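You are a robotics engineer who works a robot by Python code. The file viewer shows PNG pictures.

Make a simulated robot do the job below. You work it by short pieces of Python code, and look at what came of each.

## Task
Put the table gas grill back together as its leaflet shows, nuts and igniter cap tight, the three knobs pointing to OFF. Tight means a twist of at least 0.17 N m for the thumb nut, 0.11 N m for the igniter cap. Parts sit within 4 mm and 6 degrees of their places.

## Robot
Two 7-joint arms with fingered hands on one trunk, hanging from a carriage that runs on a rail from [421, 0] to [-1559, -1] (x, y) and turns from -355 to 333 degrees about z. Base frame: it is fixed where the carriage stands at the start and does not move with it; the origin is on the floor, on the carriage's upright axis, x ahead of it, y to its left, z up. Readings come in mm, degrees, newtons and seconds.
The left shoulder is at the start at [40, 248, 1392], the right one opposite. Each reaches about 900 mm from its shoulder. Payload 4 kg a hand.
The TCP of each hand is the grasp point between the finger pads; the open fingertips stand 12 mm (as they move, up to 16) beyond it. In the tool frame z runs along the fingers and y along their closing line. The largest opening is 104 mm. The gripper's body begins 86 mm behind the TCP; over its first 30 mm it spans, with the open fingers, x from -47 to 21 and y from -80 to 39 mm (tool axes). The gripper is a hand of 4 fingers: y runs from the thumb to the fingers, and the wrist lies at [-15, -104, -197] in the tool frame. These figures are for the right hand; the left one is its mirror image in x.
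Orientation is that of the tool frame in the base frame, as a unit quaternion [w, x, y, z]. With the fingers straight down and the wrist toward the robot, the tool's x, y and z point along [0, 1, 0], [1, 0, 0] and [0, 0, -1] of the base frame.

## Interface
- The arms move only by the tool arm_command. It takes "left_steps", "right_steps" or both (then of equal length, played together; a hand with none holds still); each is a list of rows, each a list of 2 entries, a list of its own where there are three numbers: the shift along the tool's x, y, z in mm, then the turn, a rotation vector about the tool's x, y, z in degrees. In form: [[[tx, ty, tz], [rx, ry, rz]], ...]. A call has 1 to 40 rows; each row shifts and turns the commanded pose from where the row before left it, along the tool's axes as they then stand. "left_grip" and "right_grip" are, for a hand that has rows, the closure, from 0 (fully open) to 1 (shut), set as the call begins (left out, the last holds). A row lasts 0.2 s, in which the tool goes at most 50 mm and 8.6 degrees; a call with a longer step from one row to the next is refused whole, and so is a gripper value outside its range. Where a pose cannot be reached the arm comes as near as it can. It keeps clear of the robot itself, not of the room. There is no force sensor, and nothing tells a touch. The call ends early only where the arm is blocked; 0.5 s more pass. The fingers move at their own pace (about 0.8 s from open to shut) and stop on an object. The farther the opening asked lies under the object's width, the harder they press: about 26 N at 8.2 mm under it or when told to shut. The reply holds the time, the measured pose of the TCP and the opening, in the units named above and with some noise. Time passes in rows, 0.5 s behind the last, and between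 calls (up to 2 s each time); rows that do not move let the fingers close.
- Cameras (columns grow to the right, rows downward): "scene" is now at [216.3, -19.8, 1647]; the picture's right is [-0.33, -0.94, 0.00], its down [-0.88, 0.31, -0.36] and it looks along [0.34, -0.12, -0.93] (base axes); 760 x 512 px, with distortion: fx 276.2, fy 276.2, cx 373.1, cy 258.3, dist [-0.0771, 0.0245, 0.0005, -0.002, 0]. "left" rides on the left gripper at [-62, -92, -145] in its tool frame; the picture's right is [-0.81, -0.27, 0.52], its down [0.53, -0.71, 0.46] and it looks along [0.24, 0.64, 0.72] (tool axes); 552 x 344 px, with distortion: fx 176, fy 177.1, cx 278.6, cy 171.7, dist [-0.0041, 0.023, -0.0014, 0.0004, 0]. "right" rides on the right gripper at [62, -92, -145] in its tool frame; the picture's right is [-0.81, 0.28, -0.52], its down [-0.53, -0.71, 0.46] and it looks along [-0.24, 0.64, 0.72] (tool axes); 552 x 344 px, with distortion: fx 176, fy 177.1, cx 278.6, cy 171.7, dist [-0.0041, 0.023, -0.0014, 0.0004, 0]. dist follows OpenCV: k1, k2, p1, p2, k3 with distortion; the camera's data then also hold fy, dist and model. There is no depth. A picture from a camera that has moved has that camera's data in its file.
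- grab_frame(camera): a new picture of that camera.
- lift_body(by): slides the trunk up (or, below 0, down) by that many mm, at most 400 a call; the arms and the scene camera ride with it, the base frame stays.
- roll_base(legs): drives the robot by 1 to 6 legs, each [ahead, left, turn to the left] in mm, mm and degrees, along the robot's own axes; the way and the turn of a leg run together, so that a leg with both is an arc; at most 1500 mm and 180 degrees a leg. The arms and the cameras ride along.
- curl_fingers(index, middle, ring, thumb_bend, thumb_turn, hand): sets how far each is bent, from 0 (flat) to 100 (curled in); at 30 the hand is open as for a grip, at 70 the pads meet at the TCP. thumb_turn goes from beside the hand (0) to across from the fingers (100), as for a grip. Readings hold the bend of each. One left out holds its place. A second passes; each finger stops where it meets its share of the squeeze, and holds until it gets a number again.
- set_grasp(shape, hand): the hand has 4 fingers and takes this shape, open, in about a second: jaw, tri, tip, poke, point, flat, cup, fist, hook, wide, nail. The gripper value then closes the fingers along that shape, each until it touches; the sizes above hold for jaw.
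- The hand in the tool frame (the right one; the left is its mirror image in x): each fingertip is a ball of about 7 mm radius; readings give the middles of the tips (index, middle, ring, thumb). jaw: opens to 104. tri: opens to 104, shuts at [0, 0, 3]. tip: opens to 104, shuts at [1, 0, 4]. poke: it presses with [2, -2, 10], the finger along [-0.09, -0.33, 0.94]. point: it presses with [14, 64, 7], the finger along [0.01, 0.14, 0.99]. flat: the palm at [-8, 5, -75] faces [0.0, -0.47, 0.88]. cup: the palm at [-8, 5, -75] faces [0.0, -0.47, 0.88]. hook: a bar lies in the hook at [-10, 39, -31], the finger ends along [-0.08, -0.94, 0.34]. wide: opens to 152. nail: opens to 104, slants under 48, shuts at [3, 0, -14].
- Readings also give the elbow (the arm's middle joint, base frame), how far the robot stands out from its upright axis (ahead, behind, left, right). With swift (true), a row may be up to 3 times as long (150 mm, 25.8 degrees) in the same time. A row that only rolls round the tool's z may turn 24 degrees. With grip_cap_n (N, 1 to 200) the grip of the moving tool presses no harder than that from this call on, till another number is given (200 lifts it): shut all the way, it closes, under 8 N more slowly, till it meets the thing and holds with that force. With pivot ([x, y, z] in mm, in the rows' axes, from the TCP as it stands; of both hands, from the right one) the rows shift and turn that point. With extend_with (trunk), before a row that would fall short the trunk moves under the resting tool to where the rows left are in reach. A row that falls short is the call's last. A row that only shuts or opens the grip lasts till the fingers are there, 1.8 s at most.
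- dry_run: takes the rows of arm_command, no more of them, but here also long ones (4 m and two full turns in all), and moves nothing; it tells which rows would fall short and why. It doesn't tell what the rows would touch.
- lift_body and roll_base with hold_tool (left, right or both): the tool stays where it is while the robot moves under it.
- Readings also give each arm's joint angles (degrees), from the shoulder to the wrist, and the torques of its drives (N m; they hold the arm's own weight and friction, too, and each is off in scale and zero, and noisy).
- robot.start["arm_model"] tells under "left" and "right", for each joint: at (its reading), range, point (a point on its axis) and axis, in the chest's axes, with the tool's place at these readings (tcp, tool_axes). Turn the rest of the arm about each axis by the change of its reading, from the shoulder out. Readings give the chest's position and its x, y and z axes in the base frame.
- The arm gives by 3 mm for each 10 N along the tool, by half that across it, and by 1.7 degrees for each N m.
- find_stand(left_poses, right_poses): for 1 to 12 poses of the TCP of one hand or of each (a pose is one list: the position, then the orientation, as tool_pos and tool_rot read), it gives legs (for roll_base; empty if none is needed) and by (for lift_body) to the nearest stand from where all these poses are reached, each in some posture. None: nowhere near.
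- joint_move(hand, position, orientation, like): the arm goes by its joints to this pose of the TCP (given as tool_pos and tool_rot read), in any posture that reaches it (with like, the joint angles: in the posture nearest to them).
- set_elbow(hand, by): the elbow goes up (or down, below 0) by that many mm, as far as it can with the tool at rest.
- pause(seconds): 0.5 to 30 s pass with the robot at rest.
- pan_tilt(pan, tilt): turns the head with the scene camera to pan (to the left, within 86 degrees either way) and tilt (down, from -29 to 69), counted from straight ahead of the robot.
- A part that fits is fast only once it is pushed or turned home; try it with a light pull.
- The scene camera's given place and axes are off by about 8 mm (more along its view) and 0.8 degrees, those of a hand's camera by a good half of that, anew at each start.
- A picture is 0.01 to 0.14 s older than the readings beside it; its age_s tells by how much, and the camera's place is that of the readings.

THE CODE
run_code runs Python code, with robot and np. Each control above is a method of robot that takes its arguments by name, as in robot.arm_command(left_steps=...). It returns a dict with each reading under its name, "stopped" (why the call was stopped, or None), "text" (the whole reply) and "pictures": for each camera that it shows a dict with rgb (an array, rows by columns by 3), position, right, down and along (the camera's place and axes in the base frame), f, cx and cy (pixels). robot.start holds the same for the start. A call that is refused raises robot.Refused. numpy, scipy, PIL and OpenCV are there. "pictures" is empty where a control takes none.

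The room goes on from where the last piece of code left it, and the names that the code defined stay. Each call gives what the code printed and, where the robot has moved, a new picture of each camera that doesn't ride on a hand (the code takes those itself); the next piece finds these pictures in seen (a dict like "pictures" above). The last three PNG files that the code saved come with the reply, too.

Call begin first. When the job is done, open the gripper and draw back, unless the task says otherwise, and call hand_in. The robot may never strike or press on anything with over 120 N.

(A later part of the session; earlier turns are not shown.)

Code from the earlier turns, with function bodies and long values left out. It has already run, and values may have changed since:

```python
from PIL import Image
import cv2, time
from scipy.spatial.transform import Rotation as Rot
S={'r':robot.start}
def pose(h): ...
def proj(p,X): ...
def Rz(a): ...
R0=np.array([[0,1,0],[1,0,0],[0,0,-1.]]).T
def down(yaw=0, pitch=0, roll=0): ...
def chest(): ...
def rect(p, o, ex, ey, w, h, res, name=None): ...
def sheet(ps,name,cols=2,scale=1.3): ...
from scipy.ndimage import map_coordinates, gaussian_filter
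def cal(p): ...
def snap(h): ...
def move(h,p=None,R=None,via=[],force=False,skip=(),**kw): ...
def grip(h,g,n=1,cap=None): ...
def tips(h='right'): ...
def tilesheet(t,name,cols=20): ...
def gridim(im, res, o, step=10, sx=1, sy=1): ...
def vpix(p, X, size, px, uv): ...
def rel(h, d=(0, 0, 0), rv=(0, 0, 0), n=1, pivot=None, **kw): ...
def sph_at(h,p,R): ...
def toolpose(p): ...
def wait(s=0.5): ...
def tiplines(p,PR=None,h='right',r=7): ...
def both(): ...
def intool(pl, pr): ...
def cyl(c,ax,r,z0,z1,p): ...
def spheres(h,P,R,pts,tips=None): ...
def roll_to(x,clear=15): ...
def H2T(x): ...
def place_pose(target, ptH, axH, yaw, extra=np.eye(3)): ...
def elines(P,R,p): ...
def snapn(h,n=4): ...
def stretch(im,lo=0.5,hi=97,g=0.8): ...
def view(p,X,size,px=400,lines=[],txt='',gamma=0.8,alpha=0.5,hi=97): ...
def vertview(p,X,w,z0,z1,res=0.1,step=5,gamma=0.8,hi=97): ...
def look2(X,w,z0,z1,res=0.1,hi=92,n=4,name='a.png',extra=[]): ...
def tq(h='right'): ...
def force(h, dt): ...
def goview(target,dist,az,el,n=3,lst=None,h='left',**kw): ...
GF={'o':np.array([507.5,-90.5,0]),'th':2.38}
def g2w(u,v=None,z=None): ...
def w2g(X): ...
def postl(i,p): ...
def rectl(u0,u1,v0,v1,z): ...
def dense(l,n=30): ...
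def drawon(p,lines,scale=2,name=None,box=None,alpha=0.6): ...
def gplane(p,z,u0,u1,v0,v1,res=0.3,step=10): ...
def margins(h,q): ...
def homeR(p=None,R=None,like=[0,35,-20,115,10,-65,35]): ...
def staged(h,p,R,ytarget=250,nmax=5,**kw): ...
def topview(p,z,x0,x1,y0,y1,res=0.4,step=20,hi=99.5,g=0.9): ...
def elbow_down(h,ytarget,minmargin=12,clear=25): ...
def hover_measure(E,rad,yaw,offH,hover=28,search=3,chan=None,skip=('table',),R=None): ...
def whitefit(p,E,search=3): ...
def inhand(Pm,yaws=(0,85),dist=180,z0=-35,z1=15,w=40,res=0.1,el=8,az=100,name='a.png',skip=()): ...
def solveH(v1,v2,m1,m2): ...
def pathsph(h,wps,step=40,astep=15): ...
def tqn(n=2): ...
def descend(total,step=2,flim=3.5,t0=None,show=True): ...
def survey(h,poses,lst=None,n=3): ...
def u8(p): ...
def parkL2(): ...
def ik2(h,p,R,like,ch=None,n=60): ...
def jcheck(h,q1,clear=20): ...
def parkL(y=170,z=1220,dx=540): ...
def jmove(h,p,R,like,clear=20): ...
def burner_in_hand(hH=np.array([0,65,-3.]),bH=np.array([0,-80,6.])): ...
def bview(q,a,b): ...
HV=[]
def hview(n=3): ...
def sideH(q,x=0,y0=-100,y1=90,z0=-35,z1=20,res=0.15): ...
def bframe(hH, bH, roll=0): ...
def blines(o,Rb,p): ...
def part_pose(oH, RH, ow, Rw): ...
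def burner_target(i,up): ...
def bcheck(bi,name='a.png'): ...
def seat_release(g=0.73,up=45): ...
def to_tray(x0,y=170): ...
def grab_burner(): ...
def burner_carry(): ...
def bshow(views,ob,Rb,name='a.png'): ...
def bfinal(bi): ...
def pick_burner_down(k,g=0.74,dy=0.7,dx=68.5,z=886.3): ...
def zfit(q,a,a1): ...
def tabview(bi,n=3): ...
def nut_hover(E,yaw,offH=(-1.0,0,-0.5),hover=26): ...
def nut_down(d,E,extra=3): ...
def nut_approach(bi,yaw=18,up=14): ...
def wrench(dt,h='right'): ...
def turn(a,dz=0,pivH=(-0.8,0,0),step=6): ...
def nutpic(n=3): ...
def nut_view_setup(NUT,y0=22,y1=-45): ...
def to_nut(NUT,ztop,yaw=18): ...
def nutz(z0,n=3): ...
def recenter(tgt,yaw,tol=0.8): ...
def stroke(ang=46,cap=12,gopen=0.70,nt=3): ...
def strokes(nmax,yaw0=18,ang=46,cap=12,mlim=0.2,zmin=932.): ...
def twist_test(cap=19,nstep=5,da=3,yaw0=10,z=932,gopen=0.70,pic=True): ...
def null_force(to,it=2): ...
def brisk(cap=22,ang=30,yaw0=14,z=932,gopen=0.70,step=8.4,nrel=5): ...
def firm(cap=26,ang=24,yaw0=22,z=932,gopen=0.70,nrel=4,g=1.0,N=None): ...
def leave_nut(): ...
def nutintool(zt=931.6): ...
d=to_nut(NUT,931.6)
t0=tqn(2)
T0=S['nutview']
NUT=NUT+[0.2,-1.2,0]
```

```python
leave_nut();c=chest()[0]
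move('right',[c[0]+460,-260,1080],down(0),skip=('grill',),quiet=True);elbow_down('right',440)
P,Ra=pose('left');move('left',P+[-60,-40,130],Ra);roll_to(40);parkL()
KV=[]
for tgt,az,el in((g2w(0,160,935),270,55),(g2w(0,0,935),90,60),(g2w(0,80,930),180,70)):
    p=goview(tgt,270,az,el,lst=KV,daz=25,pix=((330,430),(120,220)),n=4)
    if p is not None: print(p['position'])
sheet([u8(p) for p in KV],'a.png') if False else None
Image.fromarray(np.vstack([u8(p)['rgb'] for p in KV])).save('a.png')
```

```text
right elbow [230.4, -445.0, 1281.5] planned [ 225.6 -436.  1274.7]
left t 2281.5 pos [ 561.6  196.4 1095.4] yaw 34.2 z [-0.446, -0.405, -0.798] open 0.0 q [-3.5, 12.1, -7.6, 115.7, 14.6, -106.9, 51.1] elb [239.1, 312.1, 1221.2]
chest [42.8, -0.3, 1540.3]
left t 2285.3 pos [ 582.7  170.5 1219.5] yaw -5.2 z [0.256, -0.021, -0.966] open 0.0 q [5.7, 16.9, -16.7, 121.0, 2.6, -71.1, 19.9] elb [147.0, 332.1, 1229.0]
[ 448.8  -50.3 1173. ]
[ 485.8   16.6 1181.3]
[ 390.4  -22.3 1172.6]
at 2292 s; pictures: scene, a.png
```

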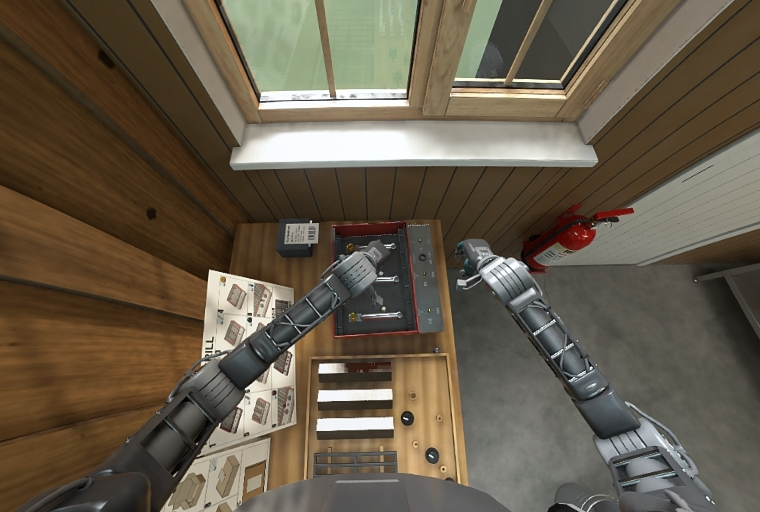

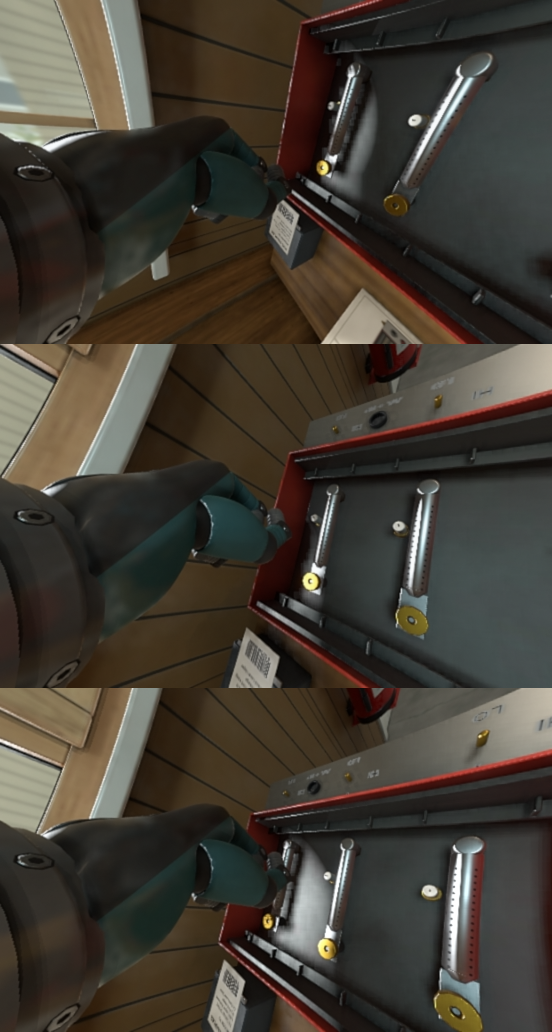

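```python
rows=[]
for p in (KV[0],KV[2]): rows.append(gplane(cal(p),930,-180,180,160,215,0.3,10))
for p in (KV[1],KV[2]): rows.append(gplane(cal(p),930,-180,180,-60,-5,0.3,10))
Image.fromarray(np.vstack(rows)).save('a.png')
for p in KV: print(w2g(cal(p)['position']))
```

```text
[ -53.3   48.2 1167.9]
[ -13.1  109.2 1174.2]
[-109.7   74.8 1165.8]
at 2292 s; pictures: a.png
```

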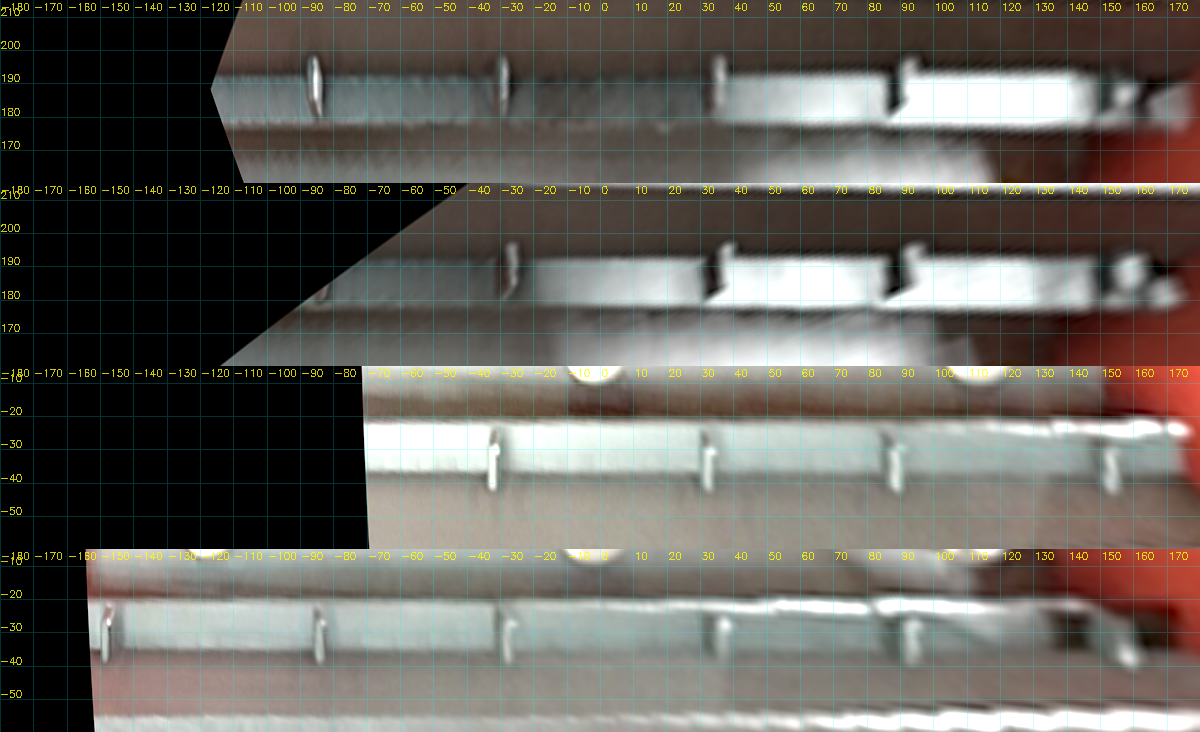

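```python
parkL();roll_to(-330)
TT=[]
for tgt,dist,az,el in(([150,40,885],260,180,75),([146,-60,885],170,270,25),([146,150,885],200,100,45)):
    p=goview(tgt,dist,az,el,lst=TT,daz=20,pix=((380,450),(120,220)),n=4)
    if p is not None: print(p['position'])
Image.fromarray(np.vstack([cv2.resize(u8(p)['rgb'],None,fx=1.6,fy=1.6,interpolation=cv2.INTER_CUBIC) for p in TT])).save('a.png')
```

```text
left t 2293.1 pos [ 514.5   -6.4 1090.1] yaw -43.3 z [0.11, 0.247, -0.963] open 0.0 q [20.3, 14.0, -51.2, 100.8, 6.7, -72.9, 6.2] elb [214.8, 304.1, 1245.3]
left t 2294.8 pos [ 580.4  171.  1220.2] yaw -4.9 z [0.26, -0.022, -0.965] open 0.0 q [5.0, 16.6, -16.3, 121.6, 2.3, -71.1, 19.7] elb [139.2, 332.0, 1229.4]
chest [-326.6, -0.7, 1541.5]
[ 109.9   49.  1141.3]
no view 0
no view 0
at 2300 s; pictures: scene, a.png
```

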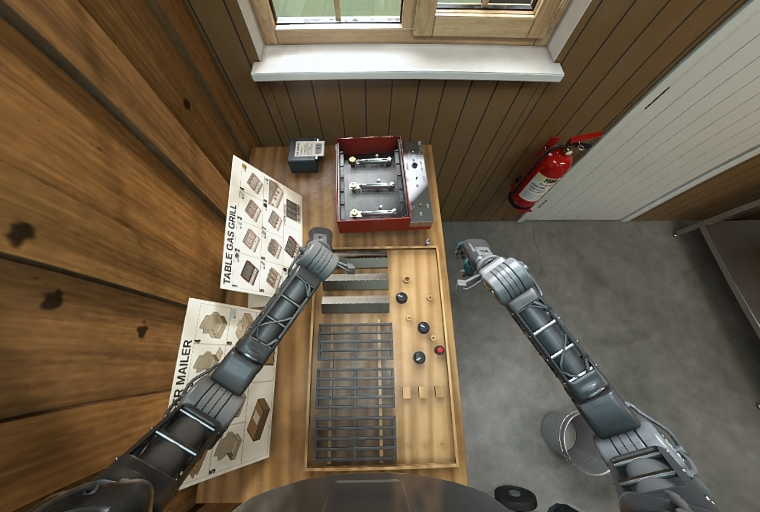

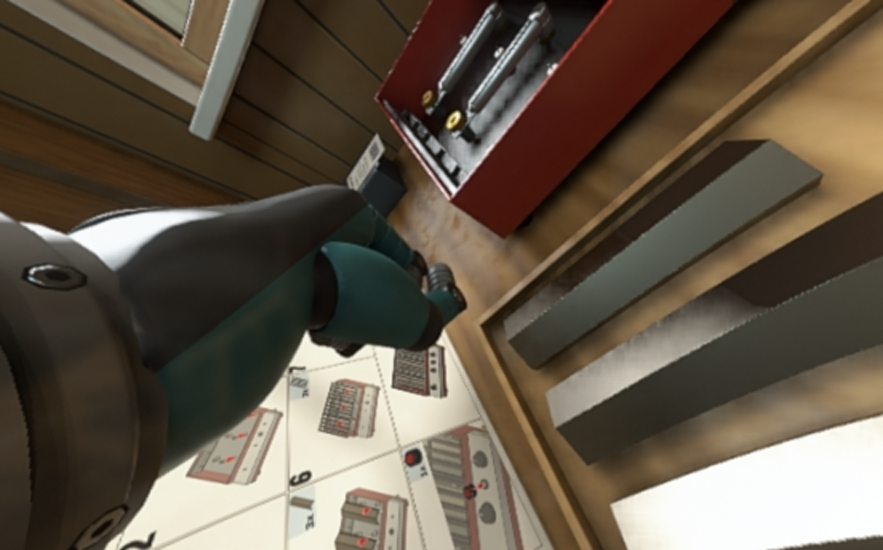

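```python
for tgt,dist,az,el in(([146,-60,880],190,235,35),([100,150,880],190,150,35),([146,40,880],230,180,30)):
    p=goview(tgt,dist,az,el,lst=TT,daz=35,delv=12,pix=((380,470),(100,240)),n=4,tries=3000)
    if p is not None: print(p['position'])
parkL()
p=goview([146,-60,880],190,270,25,lst=TT,h='right',daz=20,delv=10,pix=((380,470),(100,240)),n=4,tries=3000)
if p is not None: print(p['position'])
tilesheet([cv2.resize(u8(p)['rgb'],None,fx=1.4,fy=1.4,interpolation=cv2.INTER_CUBIC) for p in TT[1:]],'a.png',2)
```

```text
[  17.3 -107.6 1012.9]
[ -30.8  149.6 1015.6]
[ -12.2  -39.4 1031.6]
left t 2309.6 pos [ 163.8   14.2 1091. ] yaw -43.3 z [0.589, 0.736, -0.335] open 0.0 q [20.1, 7.3, -69.9, 86.6, -45.1, -79.3, -0.1] elb [-166.0, 260.5, 1236.2]
left t 2312.5 pos [ 211.8  171.1 1220.2] yaw -5.1 z [0.257, -0.023, -0.966] open 0.0 q [5.1, 16.2, -16.4, 121.3, 2.3, -70.9, 19.1] elb [-225.3, 331.0, 1232.9]
[ 102.3 -210.6  989.3]
at 2318 s; pictures: scene, a.png
```

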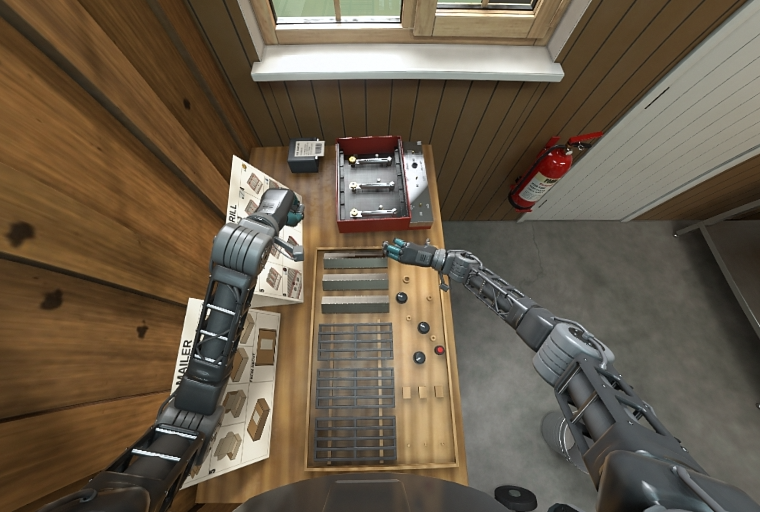

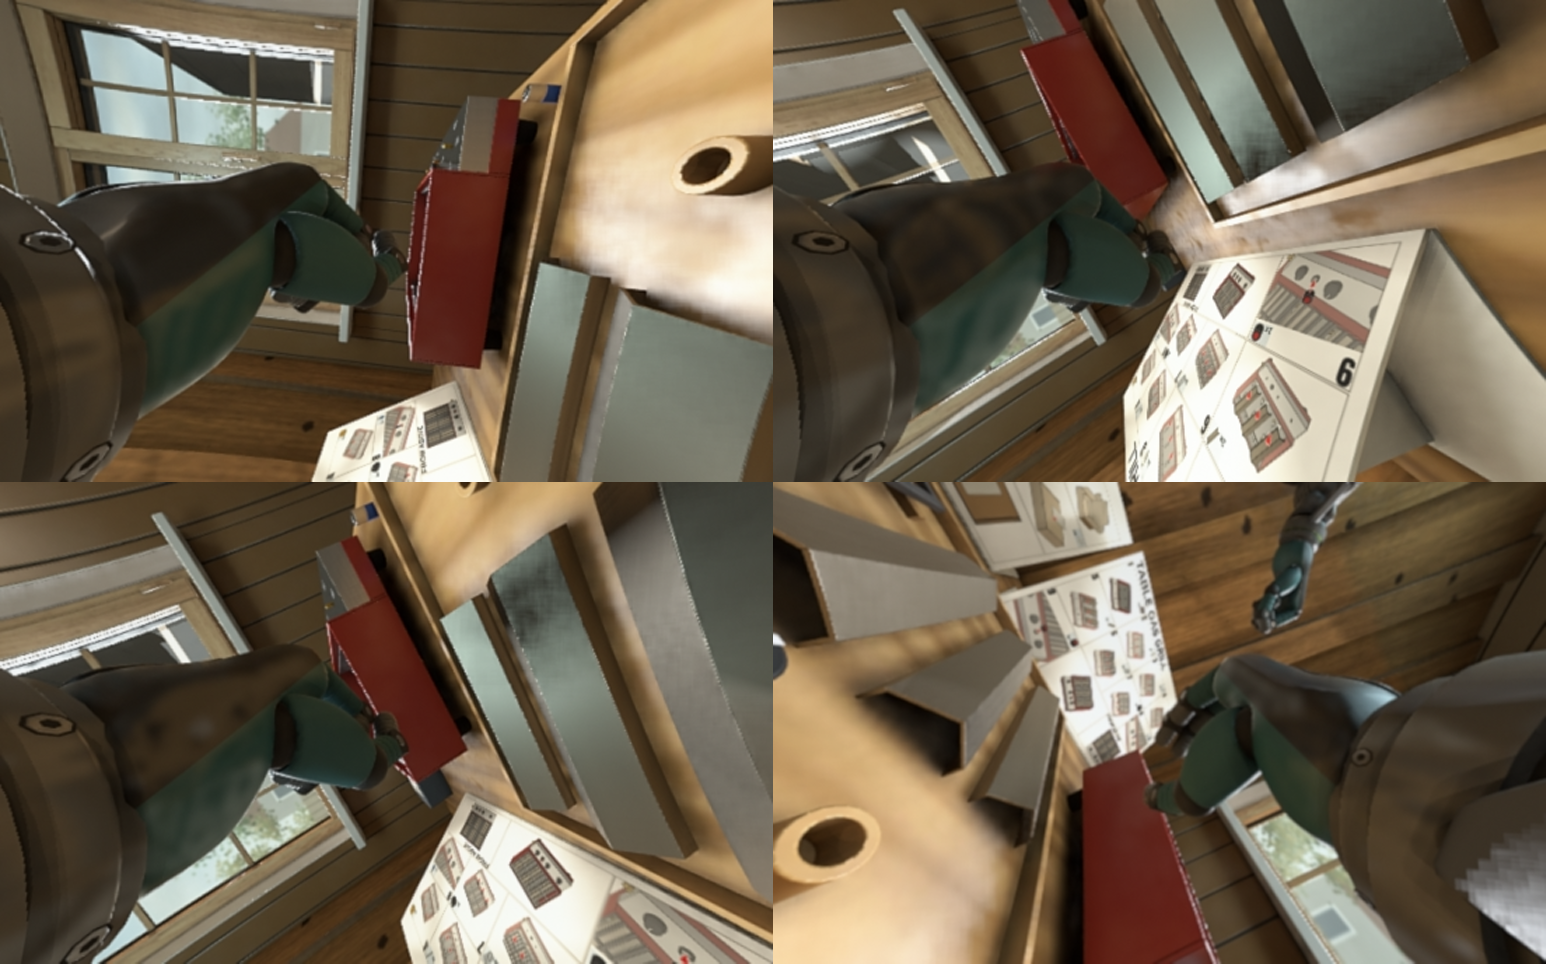

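```python
CT=[cal(p) for p in TT]
def yplane(p,y,x0,x1,z0,z1,res=0.2,step=10,hi=97):
    return gridim(stretch(rect(p,[x0,y,z1],[1,0,0],[0,0,-1],x1-x0,z1-z0,res),hi=hi,g=0.7),res,(x0,z1),step,1,-1)
Image.fromarray(np.vstack([yplane(CT[4],-68,30,270,855,910),yplane(CT[1],-68,30,270,855,910)])).save('a.png')
Image.fromarray(np.hstack([topview(CT[0],880,30,270,-90,170,0.4,20),topview(CT[3],880,30,270,-90,170,0.4,20)])).save('b.png')
```

```text
at 2318 s; pictures: a.png, b.png
```

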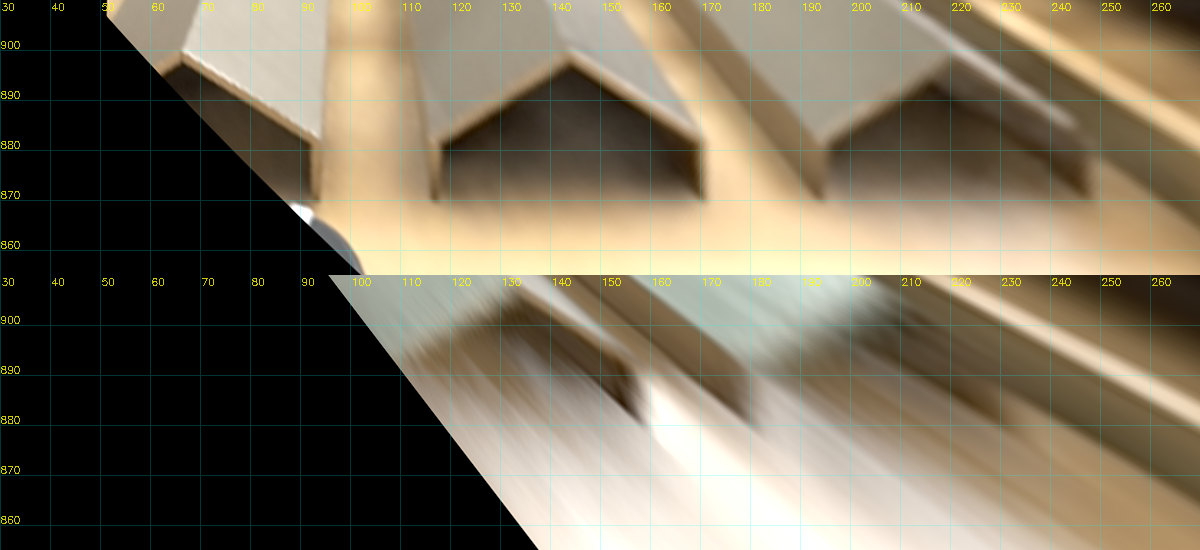

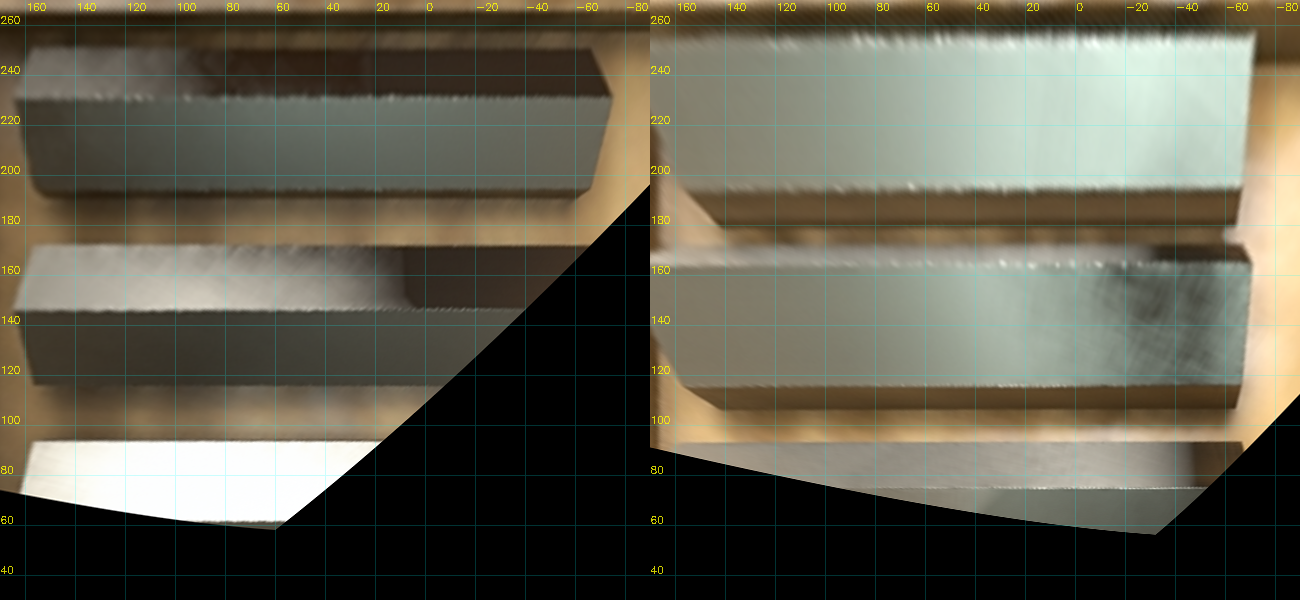

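```python
P,R=pose('right');move('right',P+[0,-20,90],R,quiet=True);homeR([130,-230,1080],down(0))
grip('right',0.48,cap=10,n=3);tips()
T=inhand([130,-200,1040],yaws=(0,),dist=230,z0=-90,z1=90,w=160,res=0.2,el=3,az=92,name=None)
ql=HV[0];print(ql['position'])
def hplane(q,Y=0,x0=-80,x1=80,z0=-20,z1=100,res=0.2): return gridim(stretch(rect(q,[x0,Y,z1],[1,0,0],[0,0,-1],x1-x0,z1-z0,res),hi=98,g=0.7),res,(x0,z1),10,1,-1)
a=hplane(ql,5);grip('right',0.38,n=3);tips();qr,ql=hview(3);b=hplane(ql,5);tilesheet([a,b],'a.png')
```

```text
right t 2322.2 pos [ 130.  -230.9 1079.9] yaw -0.2 z [-0.006, 0.003, -1.0] open 31.9 q [-4.2, 33.9, -22.4, 116.2, 8.9, -65.6, 35.4] elb [-281.7, -418.6, 1264.8]
tri open 52.4 bend [49.0, 49.0, 95.0, 51.0, 100.0] tips [[9.1, 34.2, 4.1], [-9.2, 34.3, 3.7], [-25.1, -7.4, -55.2], [-0.6, -35.1, 3.2]]
[ -8.5 220.9  23.4]
tri open 64.0 bend [45.0, 45.0, 95.0, 46.0, 100.0] tips [[9.9, 38.7, 4.6], [-8.8, 38.6, 4.6], [-25.1, -7.4, -55.2], [-0.1, -40.1, 2.3]]
at 2330 s; pictures: scene, a.png
```

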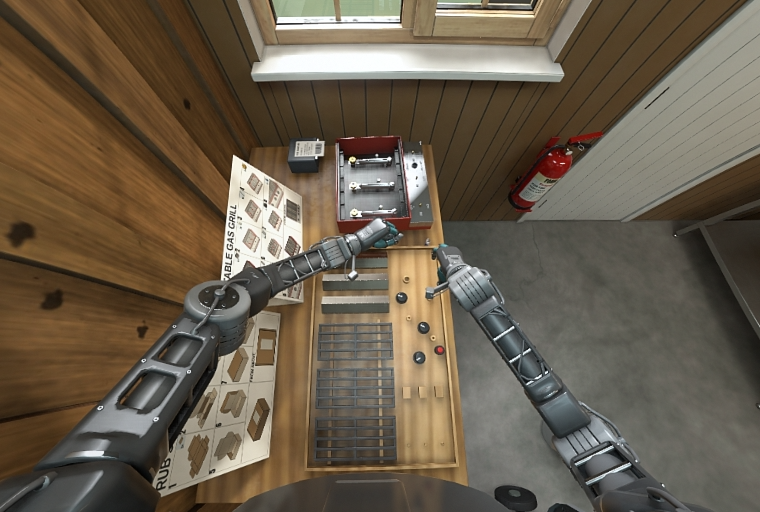

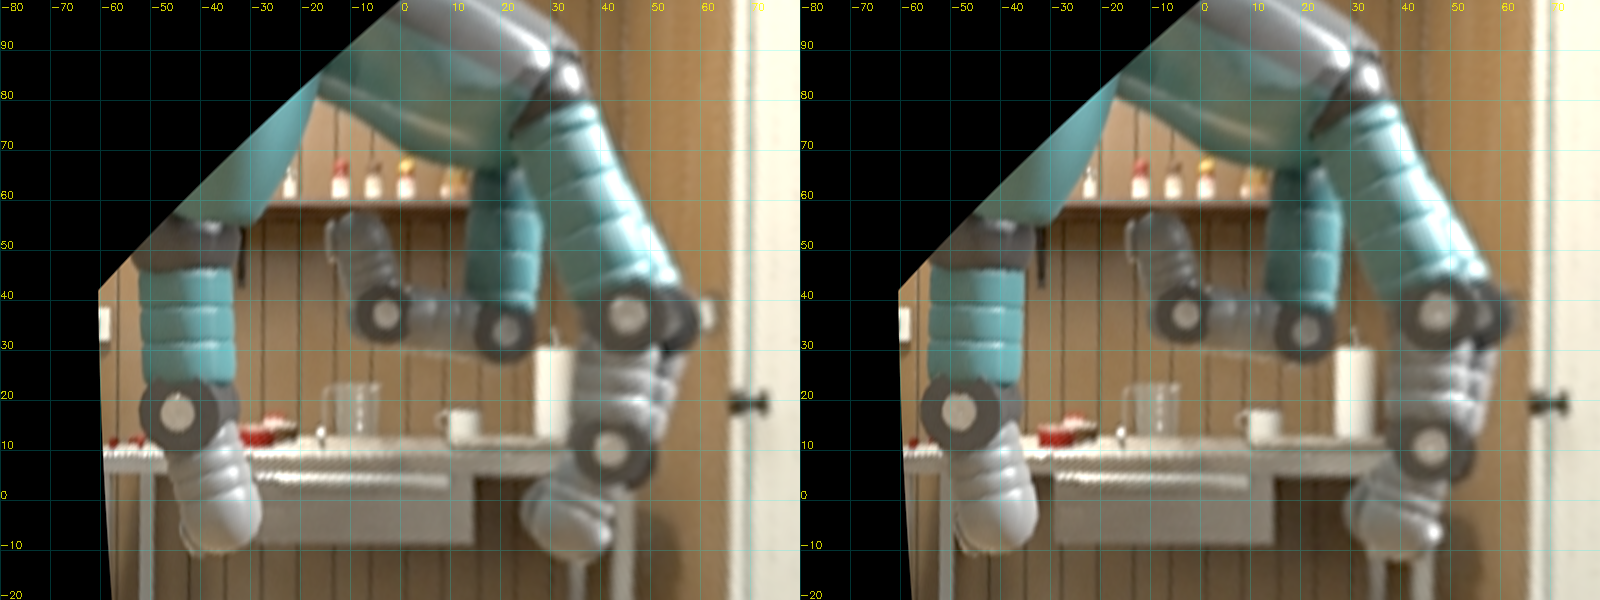

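```python
def tentlines(c,R=np.eye(3),L=223,W=56,hf=12.5,hr=30.5):
    # c: centre of the bottom plane ; R columns: across, along, up
    sec=np.array([[-W/2,0],[-W/2,hf],[0,hr],[W/2,hf],[W/2,0]]);out=[]
    for s in(-1,1): out.append(np.array([[a,s*L/2,b] for a,b in sec]))
    for a,b in sec: out.append(np.array([[a,t,b] for t in np.linspace(-L/2,L/2,12)]))
    return [np.array(c)+o@R.T for o in out]
parkL();grip('right',0.39,cap=6);TC=np.array([66,45.5,867.])
move('right',[TC[0],TC[1],960],down(0),via=[(np.array([90,-100,1030.]),down(0))],skip=('table',))
so=pathsph('right',[(np.array([TC[0],TC[1],880.]),down(0))])
p=goview([85,45,885],215,85,45,so=so,daz=20,delv=10,tries=3000,pix=((380,450),(120,220)))
move('right',[TC[0]+0.4,TC[1],915],down(0),skip=('table',));wait()
pr=cal(snapn('right',3));pl=cal(snapn('left',3));print(pl['position'])
ln=tentlines(TC)+tentlines(TC+[78,0,0])
tilesheet([view(q,TC+[15,0,20],240,750,ln) for q in(pr,pl)],'a.png')
```

```text
left t 2330.6 pos [ 249.9  -90.6 1090.7] yaw -47.3 z [0.229, -0.673, -0.703] open 0.0 q [56.4, 18.9, -102.4, 62.7, 53.6, 25.7, 25.0] elb [-26.3, 323.7, 1357.2]
jmove [  2.  -0.  -8. 121.  -2. -71.   3.] 1.7815411230606692e-13 {'arm': -4}
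left t 2334.6 pos [ 213.4  169.9 1219.5] yaw -5.2 z [0.261, -0.022, -0.965] open 0.0 q [6.1, 18.6, -17.9, 121.3, 3.1, -70.9, 21.5] elb [-222.7, 338.7, 1233.6]
right t 2337.5 pos [ 64.7  44.5 959.7] yaw 0.0 z [0.004, -0.007, -1.0] open 63.8 q [1.9, 2.7, -52.0, 86.0, -29.1, -63.9, 60.4] elb [-256.8, -241.4, 1217.8]
right t 2342.3 pos [ 66.   44.9 913.7] yaw 0.4 z [-0.006, -0.006, -1.0] open 63.8 q [3.8, 1.2, -52.7, 76.2, -29.9, -57.5, 64.4] elb [-248.4, -232.3, 1217.0]
[ 143.8  157.1 1050.5]
at 2343 s; pictures: scene, a.png
```

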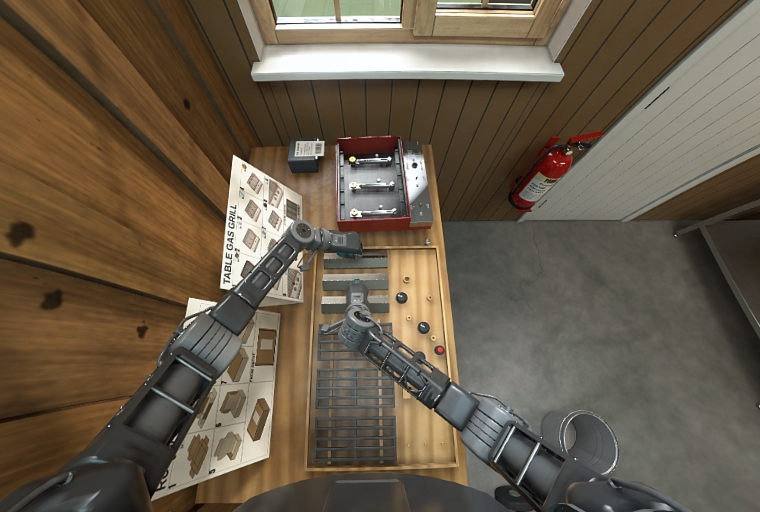

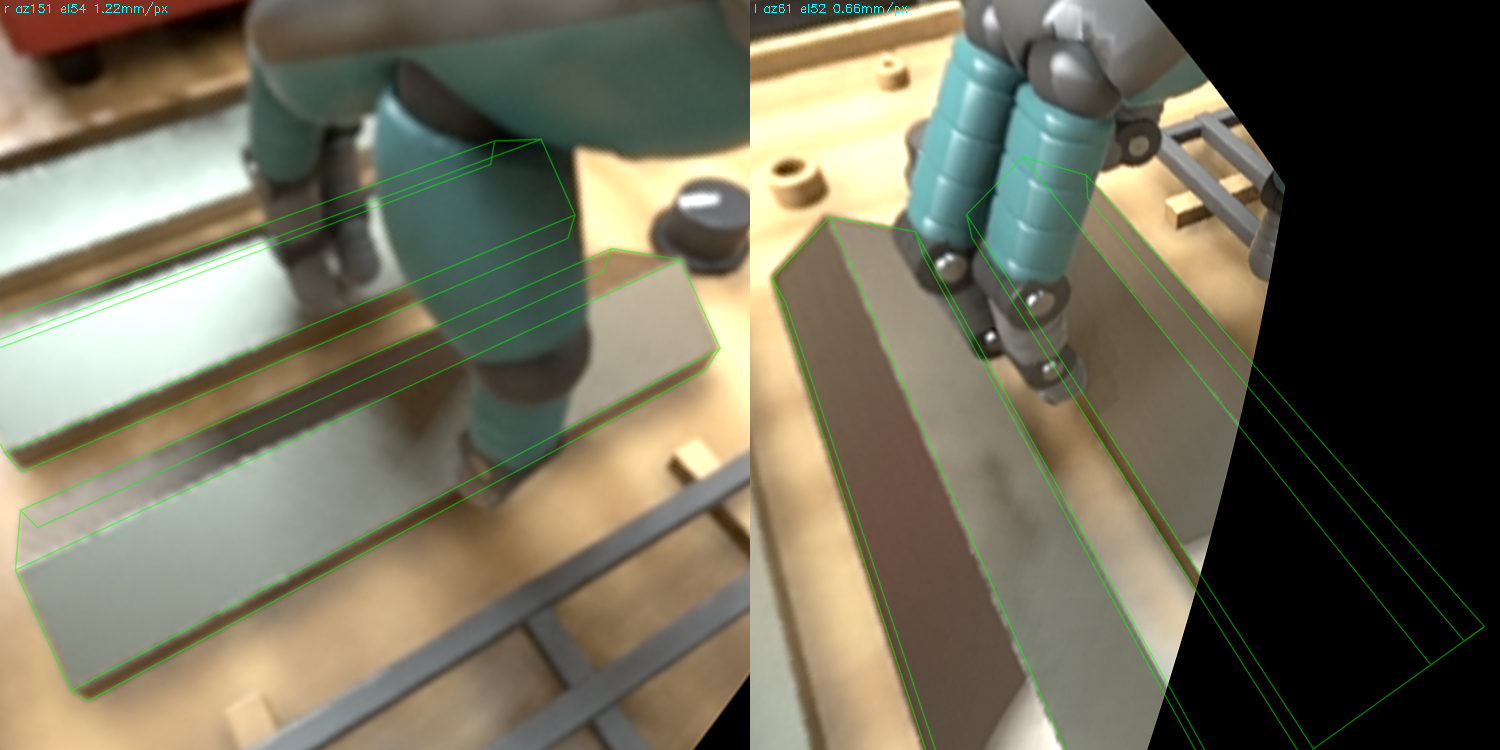

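```python
def goto_fine(tgt,R,tol=0.7,it=2):
    for i in range(it):
        wait();P2,R2=toolpose(cal(snapn('right',1)));P3,R3=pose('right');P2=(P2+P3)/2;d=np.array(tgt)-P2;rv=np.degrees(Rot.from_matrix(R@R2.T).as_rotvec())
        if np.linalg.norm(d)<tol and np.linalg.norm(rv)<0.5: break
        assert np.linalg.norm(d)<8 and np.linalg.norm(rv)<6,(d,rv)
        rel('right',d*0.85,rv=rv*0.8)
    return d
move('right',[66.4,45.5,897],down(0),skip=('table',),step=10,quiet=True);print(goto_fine([66.4,45.5,897],down(0)))
rel('right',[0,0,-2]);t0=tqn(3);dn,F=descend(16,2,4,t0);wait()
pr=cal(snapn('right',3));pl=cal(snapn('left',3));print(toolpose(pr)[0])
tilesheet([view(q,TC+[15,0,12],130,600,ln) for q in(pr,pl)],'a.png')
```

```text
[-0.6 -0.6  0.3]
2:z893.8 F[-0.3 -0.3 -0. ] | 4:z892.4 F[-0.  -0.2 -0.2] | 6:z891.0 F[-0.5 -0.4  0.5] | 8:z888.0 F[ 0.2 -0.2  0.1] | 10:z886.2 F[-0.4 -0.4  0.4] | 12:z883.2 F[-0.8 -0.3  1.3] | 14:z883.2 F[-1.  -0.2  2.2] | 16:z880.8 F[-0.5  0.6  3. ]
[ 66.   45.8 880.3]
at 2352 s; pictures: scene, a.png
```

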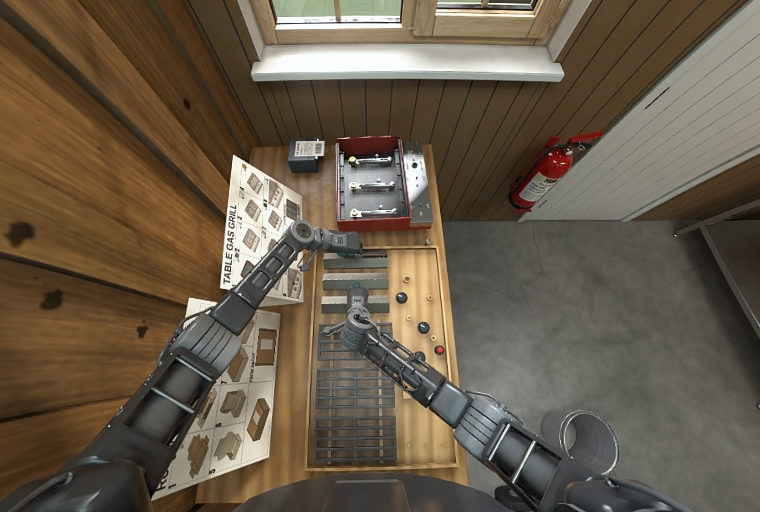

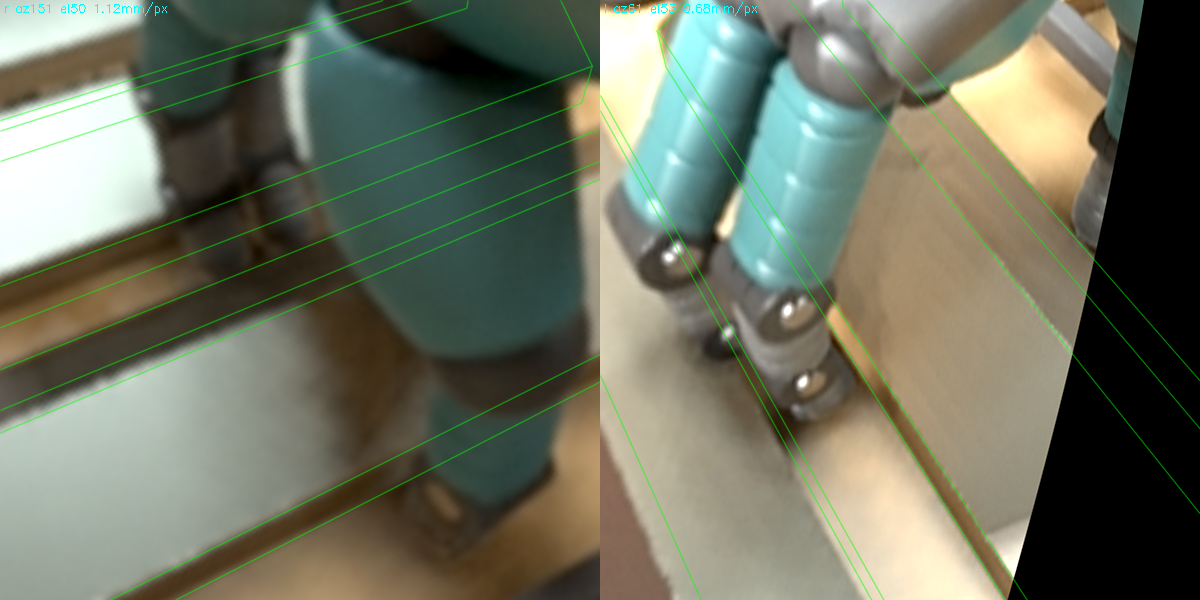

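```python
rel('right',[0,0,-0.7]);grip('right',1,cap=5);tips();grip('right',1,cap=11);tips();P0=toolpose(cal(snap('right')))
def tentH(): 
    qr,ql=hview(2);return qr,ql
q0,l0=tentH();rel('right',[0,0,7],n=2);q1,l1=tentH();tips();wait(6);q2,l2=tentH();tips()
cH=np.array([-1.0,0,-12.8]);lh=tentlines(cH)
tilesheet([view(q,cH+[0,0,15],(240,200),600,lh) for q in(q0,q1,q2)],'a.png')
```

```text
tri open 52.3 bend [50.0, 50.0, 96.0, 48.0, 100.0] tips [[9.2, 32.2, 4.4], [-7.8, 32.9, 5.0], [-25.2, -7.0, -56.7], [0.2, -34.6, 2.4]]
tri open 50.8 bend [51.0, 51.0, 100.0, 51.0, 100.0] tips [[8.2, 31.7, 3.5], [-10.1, 31.7, 3.8], [-25.3, -6.4, -62.5], [0.0, -33.5, 2.8]]
tri open 50.2 bend [51.0, 51.0, 100.0, 51.0, 100.0] tips [[8.2, 31.7, 3.5], [-10.1, 31.7, 3.8], [-25.7, -4.6, -66.0], [0.0, -33.5, 2.8]]
tri open 49.8 bend [51.0, 51.0, 100.0, 51.0, 100.0] tips [[8.2, 31.7, 3.5], [-9.0, 32.1, 3.8], [-25.7, -4.6, -66.0], [1.0, -34.6, 3.5]]
at 2362 s; pictures: scene, a.png
```

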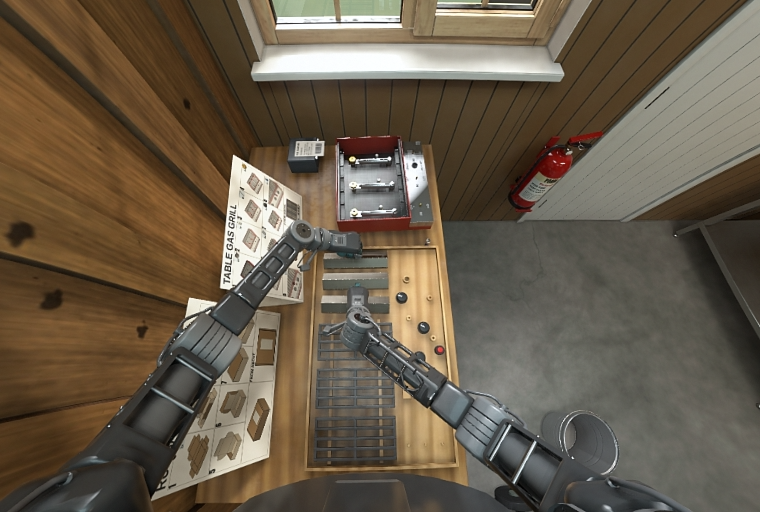

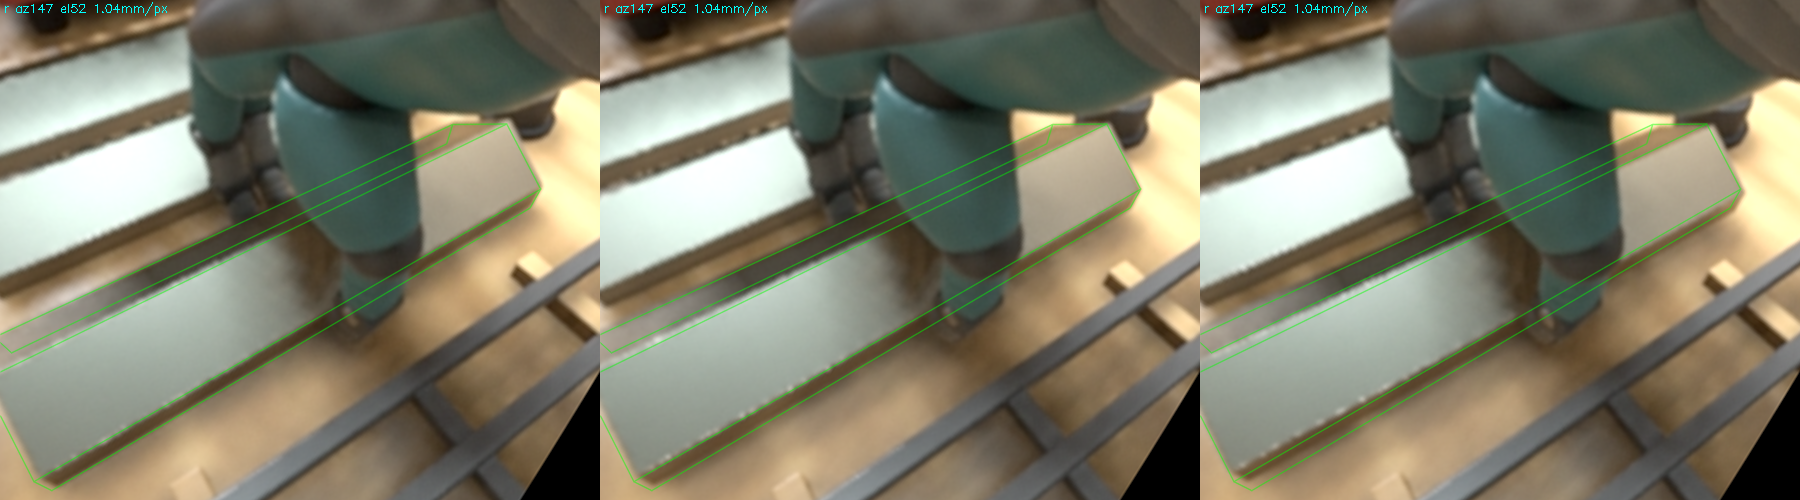

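```python
from scipy.optimize import least_squares
def edgefit(views,c,R,rng_=(4,2.5,1.5,1.2),prior=(3,3,3,3,3,3),verbose=False,stepmm=4):
    # views: list of (pic, segs) ; segs: list of (A,B) in part coordinates. returns c,R
    c0=np.array(c,float);R0_=np.array(R,float);x=np.zeros(6);G=[gaussian_filter(np.sqrt(np.clip(p['rgb'].astype(float),0,None))*16,(0.6,0.6,0)) for p,_ in views]
    W=lambda x,L:c0+x[:3]+L@(Rot.from_rotvec(np.radians(x[3:])).as_matrix()@R0_).T
    for k in rng_:
        obs=[]
        for (p,segs),g in zip(views,G):
            L=[];D=[]
            for A,B in segs:
                A=np.array(A,float);B=np.array(B,float);ln=np.linalg.norm(B-A);n=max(3,int(ln/(stepmm if ln>40 else 2)))
                for t in (np.arange(n)+0.5)/n: L.append(A+(B-A)*t);D.append((B-A)/ln)
            L=np.array(L);D=np.array(D);X=W(x,L);uv=proj(p,X);tg=proj(p,W(x,L+D*0.5))-uv;sc=np.linalg.norm(tg,axis=1,keepdims=True);tg/=sc;nr=np.c_[-tg[:,1],tg[:,0]]
            h,w=g.shape[:2];ok=(uv[:,0]>6)&(uv[:,0]<w-7)&(uv[:,1]>6)&(uv[:,1]<h-7)&(((X-p['position'])@np.array(p['along']))>10)
            s=np.arange(-k-0.5,k+0.51,0.25);pts=uv[:,None,:]+s[None,:,None]*nr[:,None,:]
            pr_=np.stack([sum(map_coordinates(g[...,ch],[pts[...,1]+o*tg[:,1:2],pts[...,0]+o*tg[:,0:1]],order=1,mode='nearest') for o in(-1,0,1))/3 for ch in range(3)],-1)
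            gr=np.linalg.norm(pr_[:,4:]-pr_[:,:-4],axis=-1);ss=s[2:-2];j=(gr*np.exp(-0.5*(ss/(1.2*k))**2)).argmax(1);st=gr[np.arange(len(j)),j]
            ok&=(j>0)&(j<len(ss)-1)&(st>4)
            obs.append((p,L[ok],uv[ok]+ss[j[ok],None]*nr[ok],nr[ok],np.minimum(st[ok]/15,1)))
        f=lambda x:np.r_[np.concatenate([((proj(p,W(x,L))-u)*n).sum(1)*w_ for p,L,u,n,w_ in obs if len(L)]),x/np.array(prior)*0.5]
        r=least_squares(f,x,loss='soft_l1',f_scale=0.4);x=r.x
    if verbose: print('n',[len(o[1]) for o in obs],'med res %.2f'%np.median(abs(r.fun)))
    return c0+x[:3],Rot.from_rotvec(np.radians(x[3:])).as_matrix()@R0_
def tentsegs(L=223,W=56,hf=12.5,hr=30.5):
    e=L/2;w=W/2;s=[]
    for z in(0,hf): s+=[([-w,22,z],[-w,e-3,z]),([-w,-e+3,z],[-w,-42,z])]
    s+=[([0,12,hr],[0,e-3,hr]),([0,-e+3,hr],[0,-82,hr]),([w,35,hf],[w,e-3,hf])]
    for y in(e,-e): s+=[([-w+1,y,hf+0.6],[-1,y,hr-0.6])]
    s+=[([w-1,e,hf+0.6],[1,e,hr-0.6]),([-w,-e,1],[-w,-e,hf-1])]
    return s
def rvd(R): return np.degrees(Rot.from_matrix(R).as_rotvec())
T=[];c,Rp=cH,np.eye(3)
for q in(q0,q1,q2):
    c,Rp=edgefit([(q,tentsegs())],c,Rp,verbose=True);print(c,rvd(Rp));T.append(view(q,cH+[0,25,15],(290,220),600,tentlines(c,Rp)))
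tilesheet(T,'a.png')
```

```text
n [178] med res 0.20
[ -1.5  -1.9 -11.1] [0.4 0.5 0.5]
n [179] med res 0.21
[ -2.1  -2.1 -10.8] [1.8 0.9 0.6]
n [178] med res 0.19
[ -2.3  -1.4 -10.5] [ 1.4  1.  -0.7]
at 2362 s; pictures: a.png
```

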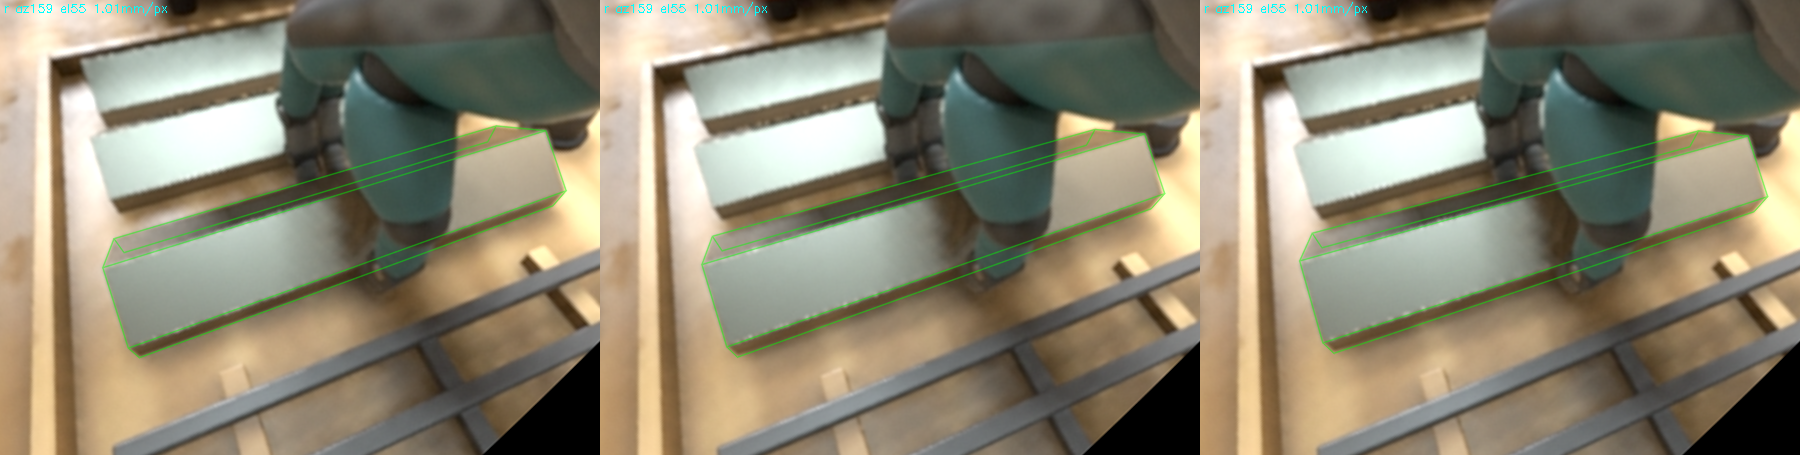

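```python
TH={'c':c,'R':Rp}
def tentfit(n=2,verbose=True):
    wait();pr=cal(snapn('right',n));q=intool(pr,pr);c,Rp=edgefit([(q,tentsegs())],TH['c'],TH['R'],rng_=(6,4,2.5,1.5,1.2),verbose=False);TH['c'],TH['R'],TH['pr']=c,Rp,pr
    P,Rm=toolpose(pr);A=Rm@R0.T;TH['cw'],TH['Rw']=P+A@c,A@Rp
    if verbose: print('tent in H',c,rvd(Rp),'| grill frame',w2g(TH['cw']),rvd(Rz(-GF['th'])@TH['Rw']))
    return pr
rel('right',[0,0,40],n=4);P,R=pose('right');move('right',[P[0],P[1]-20,990],R,skip=('table',),step=25,quiet=True);tentfit()
parkL();P,R=pose('right');move('right',[P[0]+15,-12,1050],down(2.4),step=25,quiet=True);tentfit();tips()
roll_to(85);tentfit();tips()
```

```text
tent in H [-3.2  0.  -4.4] [ 0.7 -4.9  0.3] | grill frame [-438.9  135.6  984.6] [ 0.9 -4.8 -2.2]
left t 2366.9 pos [ 227.7   41.2 1090.8] yaw -92.5 z [0.213, -0.227, -0.95] open 0.0 q [35.9, 26.6, -50.9, 76.4, 86.8, -52.3, -77.5] elb [-93.0, 369.6, 1308.0]
left t 2370.5 pos [ 211.5  170.2 1219.3] yaw -5.0 z [0.259, -0.027, -0.966] open 0.0 q [5.2, 16.6, -16.5, 121.4, 2.6, -71.0, 19.6] elb [-226.9, 330.0, 1232.5]
tent in H [-2.9  1.9 -3.2] [ 3.  -7.   1.2] | grill frame [-426.2   99.1 1046.5] [ 2.8 -6.9  1.2]
tri open 49.8 bend [51.0, 51.0, 100.0, 51.0, 100.0] tips [[7.3, 30.9, 3.9], [-9.0, 32.1, 3.8], [-25.7, -4.6, -66.0], [0.3, -35.4, 2.7]]
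chest [90.2, 0.6, 1542.1]
tent in H [ 2.6  1.8 -5. ] [ -0.5 -14.6  -0.5] | grill frame [  -3.3   82.7 1045.3] [ -0.7 -14.6  -0.6]
tri open 49.8 bend [51.0, 51.0, 100.0, 51.0, 100.0] tips [[7.3, 30.9, 3.9], [-9.0, 32.1, 3.8], [-25.7, -4.6, -66.0], [0.3, -35.4, 2.7]]
at 2375 s; pictures: scene
```

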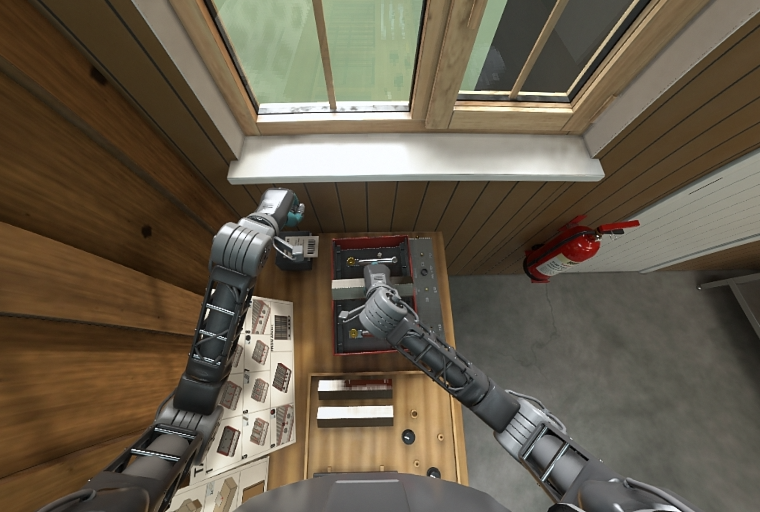

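```python
q=intool(TH['pr'],TH['pr']);c2,R2=edgefit([(q,tentsegs())],np.array([-2.3,-1.4,-10.5]),np.eye(3),prior=(1,2,1,3,0.5,3),verbose=True);print(c2,rvd(R2))
tilesheet([view(q,cH+[0,25,15],(290,220),800,l) for l in([],tentlines(c2,R2))],'a.png')
```

```text
n [163] med res 0.17
[-2.7 -2.4 -9.8] [1.7 0.8 0.8]
at 2375 s; pictures: a.png
```

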